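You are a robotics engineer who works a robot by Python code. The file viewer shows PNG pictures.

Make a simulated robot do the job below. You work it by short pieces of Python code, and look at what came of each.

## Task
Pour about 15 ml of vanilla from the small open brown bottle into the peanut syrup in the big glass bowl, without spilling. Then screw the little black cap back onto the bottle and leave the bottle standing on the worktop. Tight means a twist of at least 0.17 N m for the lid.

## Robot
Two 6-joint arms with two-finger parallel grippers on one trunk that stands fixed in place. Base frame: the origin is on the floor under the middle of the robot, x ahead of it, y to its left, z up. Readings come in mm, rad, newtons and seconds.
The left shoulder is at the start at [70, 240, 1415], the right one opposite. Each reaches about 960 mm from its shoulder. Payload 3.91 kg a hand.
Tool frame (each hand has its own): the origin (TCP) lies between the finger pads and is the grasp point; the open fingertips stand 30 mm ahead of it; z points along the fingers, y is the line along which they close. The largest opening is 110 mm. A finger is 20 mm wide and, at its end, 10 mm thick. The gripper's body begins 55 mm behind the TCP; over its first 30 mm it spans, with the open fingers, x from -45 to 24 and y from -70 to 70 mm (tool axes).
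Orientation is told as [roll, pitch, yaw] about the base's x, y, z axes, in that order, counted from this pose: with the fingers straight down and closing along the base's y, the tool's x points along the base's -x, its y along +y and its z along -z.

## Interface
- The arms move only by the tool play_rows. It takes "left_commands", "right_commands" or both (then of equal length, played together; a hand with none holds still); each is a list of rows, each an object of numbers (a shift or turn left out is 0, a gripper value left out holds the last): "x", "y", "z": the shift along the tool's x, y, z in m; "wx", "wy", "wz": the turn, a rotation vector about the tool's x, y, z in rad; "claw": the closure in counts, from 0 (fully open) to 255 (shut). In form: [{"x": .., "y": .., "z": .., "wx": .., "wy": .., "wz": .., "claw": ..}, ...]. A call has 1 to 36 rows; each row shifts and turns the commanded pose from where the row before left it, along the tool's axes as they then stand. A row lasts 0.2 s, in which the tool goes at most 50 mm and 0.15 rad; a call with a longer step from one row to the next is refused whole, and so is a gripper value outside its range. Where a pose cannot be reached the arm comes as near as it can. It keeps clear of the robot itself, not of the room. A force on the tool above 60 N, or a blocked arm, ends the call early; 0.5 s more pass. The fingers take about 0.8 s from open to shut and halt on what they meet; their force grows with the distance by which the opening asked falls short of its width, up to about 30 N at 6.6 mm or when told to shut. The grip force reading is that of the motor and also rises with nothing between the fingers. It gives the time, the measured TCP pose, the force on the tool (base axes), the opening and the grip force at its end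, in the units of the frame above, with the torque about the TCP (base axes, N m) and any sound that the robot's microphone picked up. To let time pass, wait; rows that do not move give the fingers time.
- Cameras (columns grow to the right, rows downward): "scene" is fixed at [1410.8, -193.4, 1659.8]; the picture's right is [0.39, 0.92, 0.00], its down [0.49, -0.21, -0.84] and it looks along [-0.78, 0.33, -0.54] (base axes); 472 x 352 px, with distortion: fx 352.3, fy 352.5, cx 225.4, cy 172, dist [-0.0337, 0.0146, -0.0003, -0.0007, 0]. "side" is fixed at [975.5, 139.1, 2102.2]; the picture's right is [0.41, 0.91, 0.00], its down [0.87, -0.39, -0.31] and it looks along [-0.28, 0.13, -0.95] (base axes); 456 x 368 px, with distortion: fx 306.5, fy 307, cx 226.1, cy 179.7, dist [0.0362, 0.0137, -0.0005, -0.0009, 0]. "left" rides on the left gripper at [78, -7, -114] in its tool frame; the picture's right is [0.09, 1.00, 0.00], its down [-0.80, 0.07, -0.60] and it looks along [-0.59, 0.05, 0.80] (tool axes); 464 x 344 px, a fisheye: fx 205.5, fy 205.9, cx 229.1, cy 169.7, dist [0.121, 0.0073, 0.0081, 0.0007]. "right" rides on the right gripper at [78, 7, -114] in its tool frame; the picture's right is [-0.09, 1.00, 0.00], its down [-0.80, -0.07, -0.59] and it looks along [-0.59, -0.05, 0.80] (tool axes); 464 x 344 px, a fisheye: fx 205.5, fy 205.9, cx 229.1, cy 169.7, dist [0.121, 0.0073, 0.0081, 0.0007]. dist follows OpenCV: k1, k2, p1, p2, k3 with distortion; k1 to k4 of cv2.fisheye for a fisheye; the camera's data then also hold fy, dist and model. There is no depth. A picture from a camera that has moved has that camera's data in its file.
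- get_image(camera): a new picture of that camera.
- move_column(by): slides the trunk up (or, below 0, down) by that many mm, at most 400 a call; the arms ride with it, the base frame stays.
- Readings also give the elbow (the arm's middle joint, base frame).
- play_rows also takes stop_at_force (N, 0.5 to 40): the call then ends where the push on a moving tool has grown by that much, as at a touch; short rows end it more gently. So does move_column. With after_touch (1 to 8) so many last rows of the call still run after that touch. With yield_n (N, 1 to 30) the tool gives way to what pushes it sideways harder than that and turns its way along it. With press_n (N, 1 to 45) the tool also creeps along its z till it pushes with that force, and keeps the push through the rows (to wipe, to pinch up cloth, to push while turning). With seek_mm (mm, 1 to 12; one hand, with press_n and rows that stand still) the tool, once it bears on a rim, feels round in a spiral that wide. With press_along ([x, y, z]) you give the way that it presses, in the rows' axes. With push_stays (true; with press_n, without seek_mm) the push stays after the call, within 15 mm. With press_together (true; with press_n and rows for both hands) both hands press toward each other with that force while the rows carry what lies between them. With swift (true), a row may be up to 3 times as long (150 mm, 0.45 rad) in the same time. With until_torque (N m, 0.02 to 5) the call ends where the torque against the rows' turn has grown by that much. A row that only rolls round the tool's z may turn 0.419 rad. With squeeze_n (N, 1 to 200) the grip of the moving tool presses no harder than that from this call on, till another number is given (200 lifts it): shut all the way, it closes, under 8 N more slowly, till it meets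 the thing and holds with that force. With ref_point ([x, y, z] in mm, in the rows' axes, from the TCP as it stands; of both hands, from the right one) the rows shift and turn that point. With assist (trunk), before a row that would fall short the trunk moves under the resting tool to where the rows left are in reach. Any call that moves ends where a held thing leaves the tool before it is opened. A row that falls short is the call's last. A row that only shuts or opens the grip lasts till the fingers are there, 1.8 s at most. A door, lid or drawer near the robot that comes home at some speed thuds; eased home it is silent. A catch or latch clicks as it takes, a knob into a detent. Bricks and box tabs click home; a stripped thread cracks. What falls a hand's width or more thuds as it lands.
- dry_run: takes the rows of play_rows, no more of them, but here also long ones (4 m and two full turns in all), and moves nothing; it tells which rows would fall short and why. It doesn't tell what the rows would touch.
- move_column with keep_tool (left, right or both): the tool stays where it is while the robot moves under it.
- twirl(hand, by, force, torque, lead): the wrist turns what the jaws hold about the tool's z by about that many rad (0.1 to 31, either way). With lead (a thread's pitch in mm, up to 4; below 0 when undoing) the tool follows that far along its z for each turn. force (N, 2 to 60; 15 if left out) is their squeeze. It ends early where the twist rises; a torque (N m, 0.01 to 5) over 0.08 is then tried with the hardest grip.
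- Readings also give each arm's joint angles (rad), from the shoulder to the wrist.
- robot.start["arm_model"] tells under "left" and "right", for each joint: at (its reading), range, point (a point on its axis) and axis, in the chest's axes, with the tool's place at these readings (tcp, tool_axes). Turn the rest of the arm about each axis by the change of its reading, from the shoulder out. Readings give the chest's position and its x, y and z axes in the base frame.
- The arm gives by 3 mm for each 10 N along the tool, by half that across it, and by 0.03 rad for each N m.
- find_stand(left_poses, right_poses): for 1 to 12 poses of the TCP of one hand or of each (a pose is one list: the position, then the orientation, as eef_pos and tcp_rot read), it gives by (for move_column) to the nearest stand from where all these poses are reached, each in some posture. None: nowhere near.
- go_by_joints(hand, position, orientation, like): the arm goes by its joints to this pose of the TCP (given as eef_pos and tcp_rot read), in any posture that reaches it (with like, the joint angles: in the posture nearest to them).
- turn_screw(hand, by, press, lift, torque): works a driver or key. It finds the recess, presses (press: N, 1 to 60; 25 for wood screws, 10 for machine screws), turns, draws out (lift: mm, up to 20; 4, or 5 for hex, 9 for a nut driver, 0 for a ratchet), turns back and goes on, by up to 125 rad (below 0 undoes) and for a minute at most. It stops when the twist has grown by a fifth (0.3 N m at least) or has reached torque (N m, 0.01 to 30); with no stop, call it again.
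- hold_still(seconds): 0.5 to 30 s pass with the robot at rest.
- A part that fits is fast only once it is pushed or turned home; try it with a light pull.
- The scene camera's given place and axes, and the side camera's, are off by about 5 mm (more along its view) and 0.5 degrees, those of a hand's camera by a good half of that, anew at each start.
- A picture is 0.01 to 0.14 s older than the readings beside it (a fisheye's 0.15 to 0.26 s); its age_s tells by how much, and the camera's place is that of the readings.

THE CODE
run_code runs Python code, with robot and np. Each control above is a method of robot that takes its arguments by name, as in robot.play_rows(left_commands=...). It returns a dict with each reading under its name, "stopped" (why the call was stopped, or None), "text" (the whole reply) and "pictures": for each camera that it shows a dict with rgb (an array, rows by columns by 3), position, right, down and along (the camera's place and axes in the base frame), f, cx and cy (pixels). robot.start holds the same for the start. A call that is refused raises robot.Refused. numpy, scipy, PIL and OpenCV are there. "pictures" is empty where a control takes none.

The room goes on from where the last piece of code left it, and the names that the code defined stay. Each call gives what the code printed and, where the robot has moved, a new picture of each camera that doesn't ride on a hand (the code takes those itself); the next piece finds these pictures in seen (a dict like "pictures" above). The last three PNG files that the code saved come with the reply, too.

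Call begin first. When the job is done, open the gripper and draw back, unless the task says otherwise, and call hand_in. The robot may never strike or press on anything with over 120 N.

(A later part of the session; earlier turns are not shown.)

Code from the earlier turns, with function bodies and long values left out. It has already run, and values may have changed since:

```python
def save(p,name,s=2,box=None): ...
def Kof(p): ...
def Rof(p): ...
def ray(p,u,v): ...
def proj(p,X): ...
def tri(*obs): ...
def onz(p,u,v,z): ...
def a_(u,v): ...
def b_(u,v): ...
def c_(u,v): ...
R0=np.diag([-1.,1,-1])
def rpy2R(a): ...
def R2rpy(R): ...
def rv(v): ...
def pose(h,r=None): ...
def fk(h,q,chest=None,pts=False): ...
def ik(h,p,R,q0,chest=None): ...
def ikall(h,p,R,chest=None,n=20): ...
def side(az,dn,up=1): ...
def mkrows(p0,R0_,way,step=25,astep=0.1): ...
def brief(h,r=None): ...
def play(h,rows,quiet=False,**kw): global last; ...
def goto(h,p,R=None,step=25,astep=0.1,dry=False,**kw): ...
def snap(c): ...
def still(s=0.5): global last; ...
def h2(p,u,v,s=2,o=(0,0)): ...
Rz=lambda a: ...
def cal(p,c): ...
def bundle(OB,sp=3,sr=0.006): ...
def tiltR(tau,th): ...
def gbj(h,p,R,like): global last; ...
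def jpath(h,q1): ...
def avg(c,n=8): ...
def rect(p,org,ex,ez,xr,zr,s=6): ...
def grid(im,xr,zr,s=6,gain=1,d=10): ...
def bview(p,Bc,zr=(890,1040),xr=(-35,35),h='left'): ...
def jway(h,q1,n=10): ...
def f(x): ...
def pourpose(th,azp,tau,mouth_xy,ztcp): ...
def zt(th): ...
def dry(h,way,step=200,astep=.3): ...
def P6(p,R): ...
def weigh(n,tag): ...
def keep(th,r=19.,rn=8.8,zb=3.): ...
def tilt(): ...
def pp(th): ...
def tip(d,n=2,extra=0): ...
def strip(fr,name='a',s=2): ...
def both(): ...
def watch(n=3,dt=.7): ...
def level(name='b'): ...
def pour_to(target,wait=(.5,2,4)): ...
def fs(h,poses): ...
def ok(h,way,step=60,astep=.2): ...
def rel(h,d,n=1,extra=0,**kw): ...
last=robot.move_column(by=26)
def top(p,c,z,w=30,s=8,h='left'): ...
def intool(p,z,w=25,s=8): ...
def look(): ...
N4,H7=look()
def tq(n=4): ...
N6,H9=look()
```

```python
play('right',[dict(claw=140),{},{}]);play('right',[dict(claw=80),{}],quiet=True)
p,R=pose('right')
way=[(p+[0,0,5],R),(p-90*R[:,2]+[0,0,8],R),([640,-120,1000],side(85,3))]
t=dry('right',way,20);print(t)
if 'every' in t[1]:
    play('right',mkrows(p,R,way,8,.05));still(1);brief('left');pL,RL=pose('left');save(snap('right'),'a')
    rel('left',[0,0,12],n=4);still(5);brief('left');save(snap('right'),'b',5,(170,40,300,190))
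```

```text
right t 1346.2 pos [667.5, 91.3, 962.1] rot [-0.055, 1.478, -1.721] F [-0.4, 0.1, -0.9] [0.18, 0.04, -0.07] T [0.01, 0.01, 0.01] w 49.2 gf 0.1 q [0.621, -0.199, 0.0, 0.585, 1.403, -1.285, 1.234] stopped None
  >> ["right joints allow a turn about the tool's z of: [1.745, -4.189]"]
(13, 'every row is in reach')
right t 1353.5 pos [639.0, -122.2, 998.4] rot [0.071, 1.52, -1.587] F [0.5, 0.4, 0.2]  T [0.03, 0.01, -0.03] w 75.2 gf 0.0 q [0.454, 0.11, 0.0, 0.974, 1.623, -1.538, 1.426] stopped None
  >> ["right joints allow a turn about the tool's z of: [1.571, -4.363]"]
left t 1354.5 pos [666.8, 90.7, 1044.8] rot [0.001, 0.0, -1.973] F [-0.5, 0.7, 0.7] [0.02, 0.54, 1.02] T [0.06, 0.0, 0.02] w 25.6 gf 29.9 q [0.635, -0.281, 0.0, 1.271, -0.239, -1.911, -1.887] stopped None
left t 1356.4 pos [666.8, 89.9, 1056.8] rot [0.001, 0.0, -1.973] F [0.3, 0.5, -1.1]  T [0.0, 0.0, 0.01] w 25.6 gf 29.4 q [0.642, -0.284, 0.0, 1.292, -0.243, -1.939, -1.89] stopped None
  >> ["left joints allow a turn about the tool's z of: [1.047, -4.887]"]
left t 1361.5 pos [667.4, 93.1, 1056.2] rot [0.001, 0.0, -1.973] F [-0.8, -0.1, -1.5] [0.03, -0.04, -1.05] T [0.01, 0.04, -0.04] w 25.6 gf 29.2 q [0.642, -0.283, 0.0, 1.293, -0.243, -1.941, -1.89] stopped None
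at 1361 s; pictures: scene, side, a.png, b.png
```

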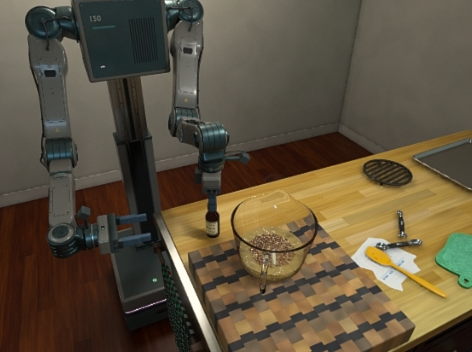

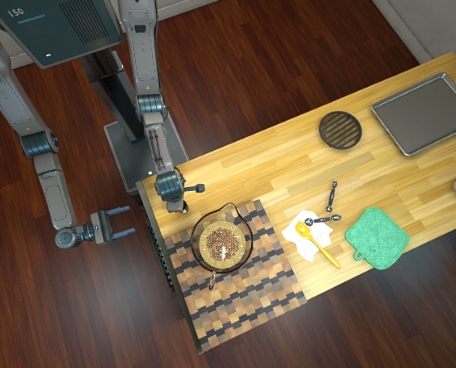

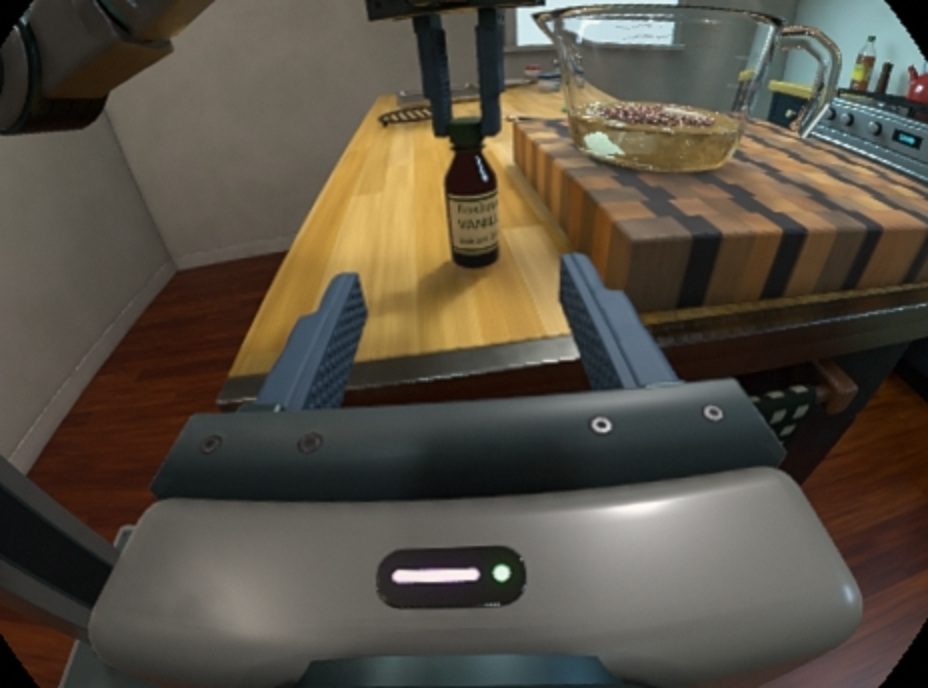

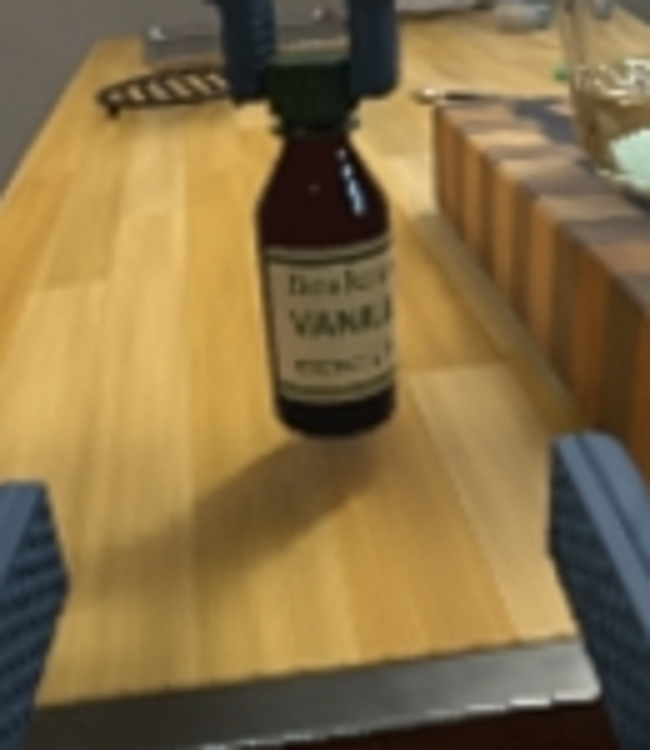

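```python
RF=Rz(-40)@R0;PF=np.array([522,577,pL[2]])
way=[([662,160,1059],Rz(-100)@R0),([660,250,1059],Rz(-80)@R0),([640,380,1061],Rz(-60)@R0),([590,500,1064],RF),(PF+[0,0,16],RF)]
t=dry('left',way+[(PF,RF)],20);print(t)
if 'every' in t[1]:
    play('left',mkrows(*pose('left'),way,11,.05));still(1)
    goto('left',PF+[0,0,4],RF,step=3);still(2);brief('left');save(snap('left'),'a')
```

```text
(30, 'every row is in reach')
left t 1373.1 pos [526.0, 577.6, 1061.4] rot [0.0, -0.001, -0.706] F [0.4, -0.2, -0.6]  T [-0.03, 0.0, -0.02] w 25.6 gf 29.1 q [0.297, 0.826, 0.0, 1.501, 0.812, -1.815, -0.761] stopped None
  >> ["left joints allow a turn about the tool's z of: [2.094, -3.665]"]
left t 1375.5 pos [520.6, 575.9, 1048.8] rot [-0.002, -0.001, -0.699] F [-0.1, -0.2, -0.9]  T [0.01, 0.0, -0.02] w 25.6 gf 29.2 q [0.272, 0.822, 0.0, 1.497, 0.81, -1.791, -0.754] stopped None
  >> ["left joints allow a turn about the tool's z of: [2.094, -3.665]"]
left t 1377.5 pos [520.7, 575.8, 1048.8] rot [-0.002, -0.001, -0.699] F [-0.2, -0.1, -0.4] [-0.07, 0.0, -1.1] T [0.02, -0.02, -0.03] w 25.6 gf 29.6 q [0.272, 0.822, 0.0, 1.497, 0.81, -1.791, -0.752] stopped None
at 1378 s; pictures: scene, side, a.png
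```

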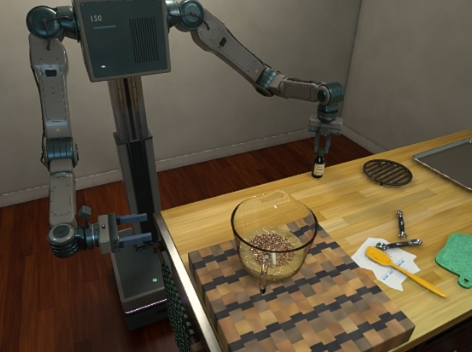

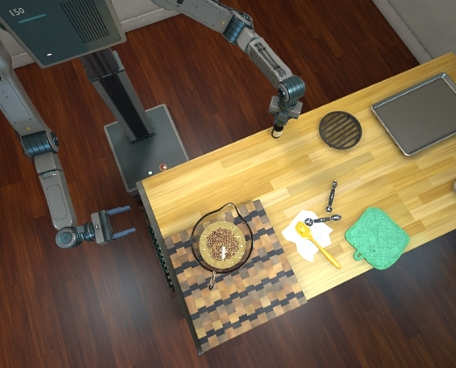

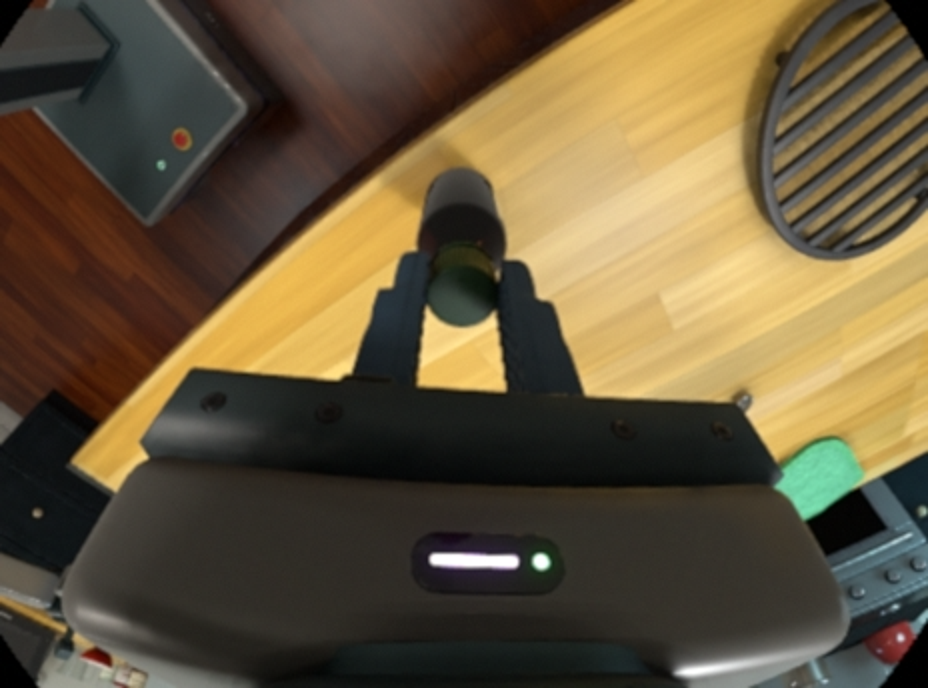

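```python
down=False
for k in range(12):
    rel('left',[0,0,-1.0 if k<2 else -.6],quiet=True);still(1.5);print(last['left_eef_pos'],last['left_mean force'])
    if last['left_mean force'][2]>-0.1: down=True;break
if down:
    play('left',[dict(claw=175),{},{}]);play('left',[dict(claw=60),{}],quiet=True)
    rel('left',[0,0,40],n=5);p,R=pose('left')
    way=[([560,640,1130],R)];t=dry('left',way,20);print(t)
    if 'every' in t[1]: play('left',mkrows(p,R,way,12,.05))
    play('left',[dict(claw=0),{}],quiet=True);play('right',[dict(claw=0),{}],quiet=True)
    still(3);save(snap('left'),'a');save(snap('scene'),'b',4,(180,130,400,320));save(snap('side'),'c',4,(140,100,340,320))
```

```text
[519.9, 575.7, 1046.7] [0.1, -0.02, -1.25]
[520.0, 576.1, 1046.9] [-0.04, 0.07, -0.98]
[520.1, 575.4, 1045.1] [-0.08, 0.0, -1.04]
[520.1, 575.5, 1045.1] [0.12, -0.07, -0.94]
[520.1, 575.5, 1045.1] [0.02, 0.06, -1.12]
[520.7, 576.4, 1043.6] [0.03, 0.02, -0.46]
[520.4, 576.4, 1043.6] [0.35, -0.07, 2.06]
left t 1392.5 pos [520.6, 576.3, 1043.2] rot [-0.002, -0.003, -0.699] F [-0.3, 0.7, 0.5] [0.01, -0.08, 0.46] T [0.01, 0.04, -0.02] w 34.6 gf 0.1 q [0.267, 0.819, 0.0, 1.491, 0.805, -1.78, -0.759] stopped None
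  >> ["left joints allow a turn about the tool's z of: [2.094, -3.665]"]
left t 1395.4 pos [520.1, 576.3, 1083.3] rot [0.001, 0.002, -0.698] F [-0.6, -0.2, 0.4]  T [0.0, -0.01, -0.01] w 84.1 gf 0.1 q [0.295, 0.862, 0.0, 1.543, 0.853, -1.845, -0.721] stopped None
  >> ["left joints allow a turn about the tool's z of: [2.269, -3.665]"]
(5, 'every row is in reach')
left t 1397.6 pos [558.4, 639.6, 1130.0] rot [0.001, 0.002, -0.698] F [0.3, 0.7, -0.4]  T [0.0, 0.01, -0.02] w 84.1 gf 0.0 q [0.527, 0.855, 0.0, 1.299, 0.761, -1.906, -0.916] stopped None
  >> ["left joints allow a turn about the tool's z of: [2.094, -3.84]"]
at 1403 s; pictures: scene, side, a.png, b.png, c.png
```

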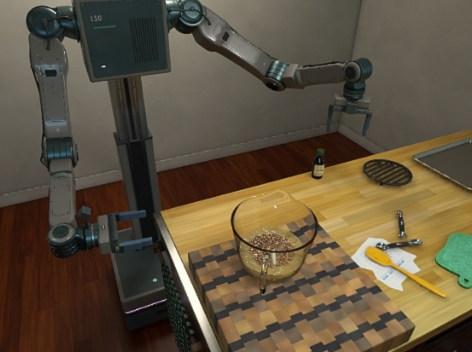

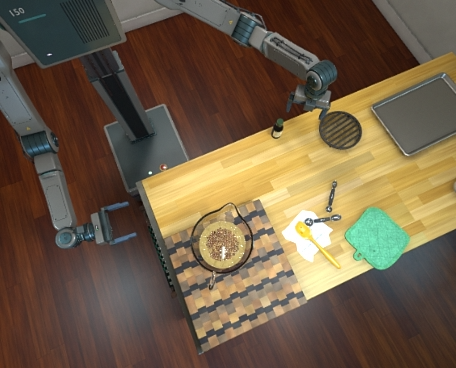

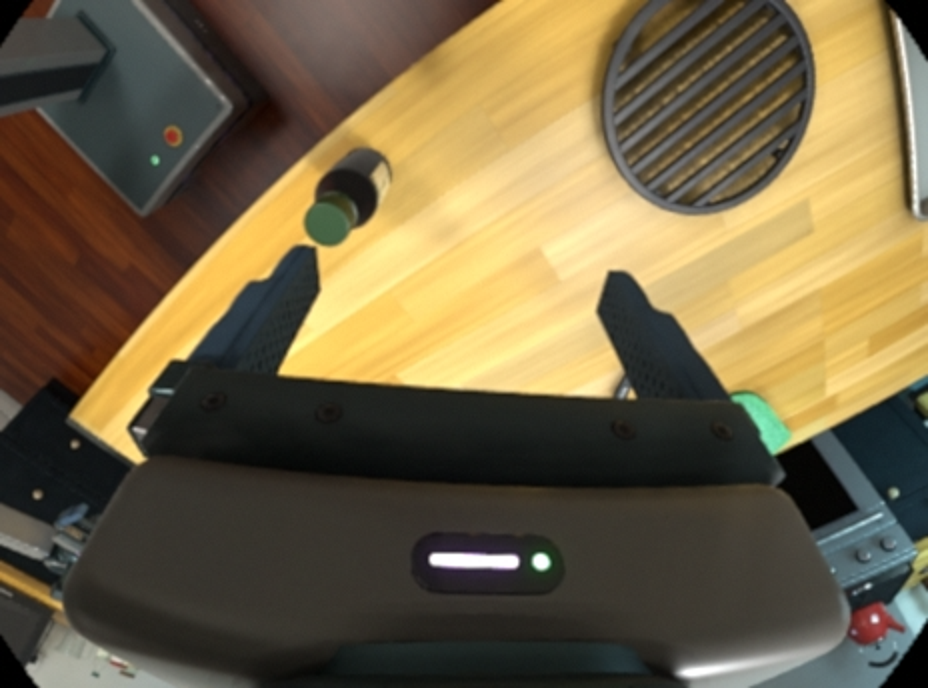

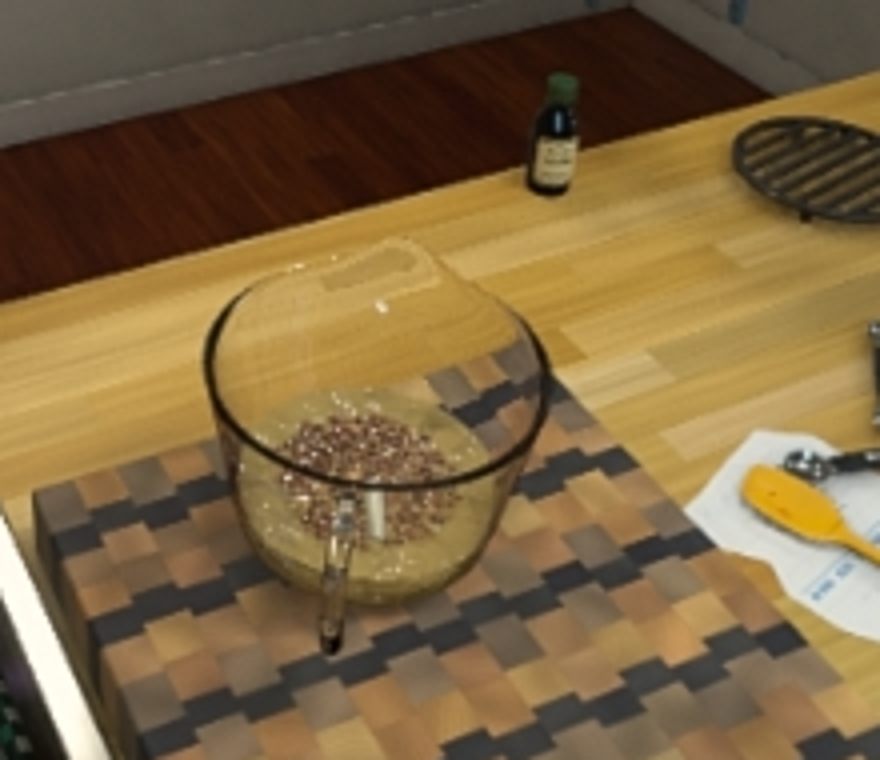

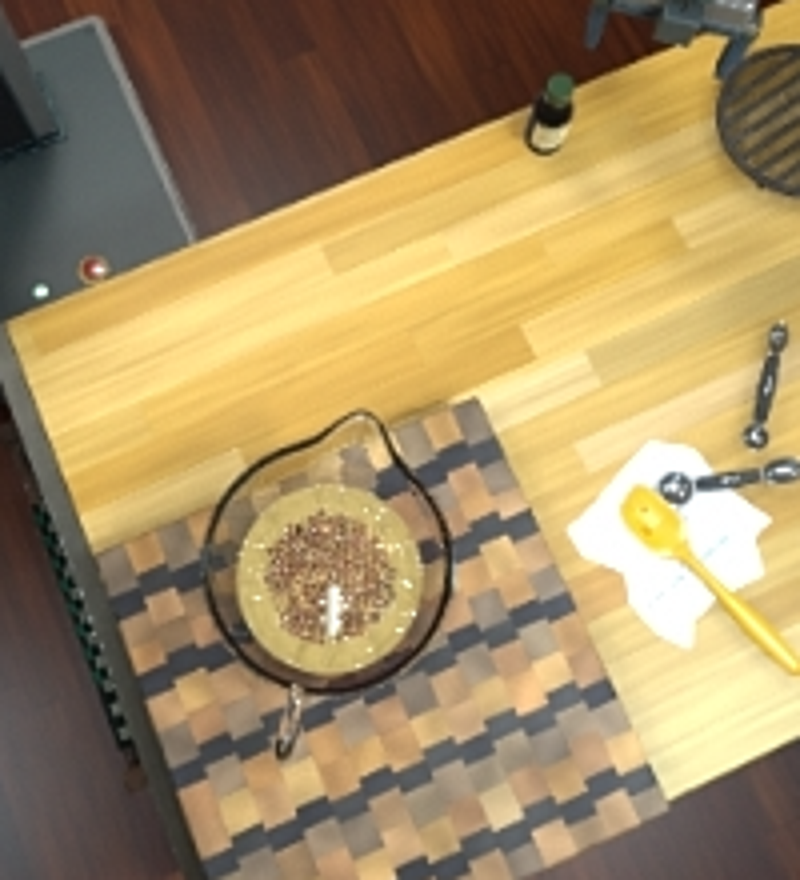

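Request:
hand_in()

```text
Handed in.
```

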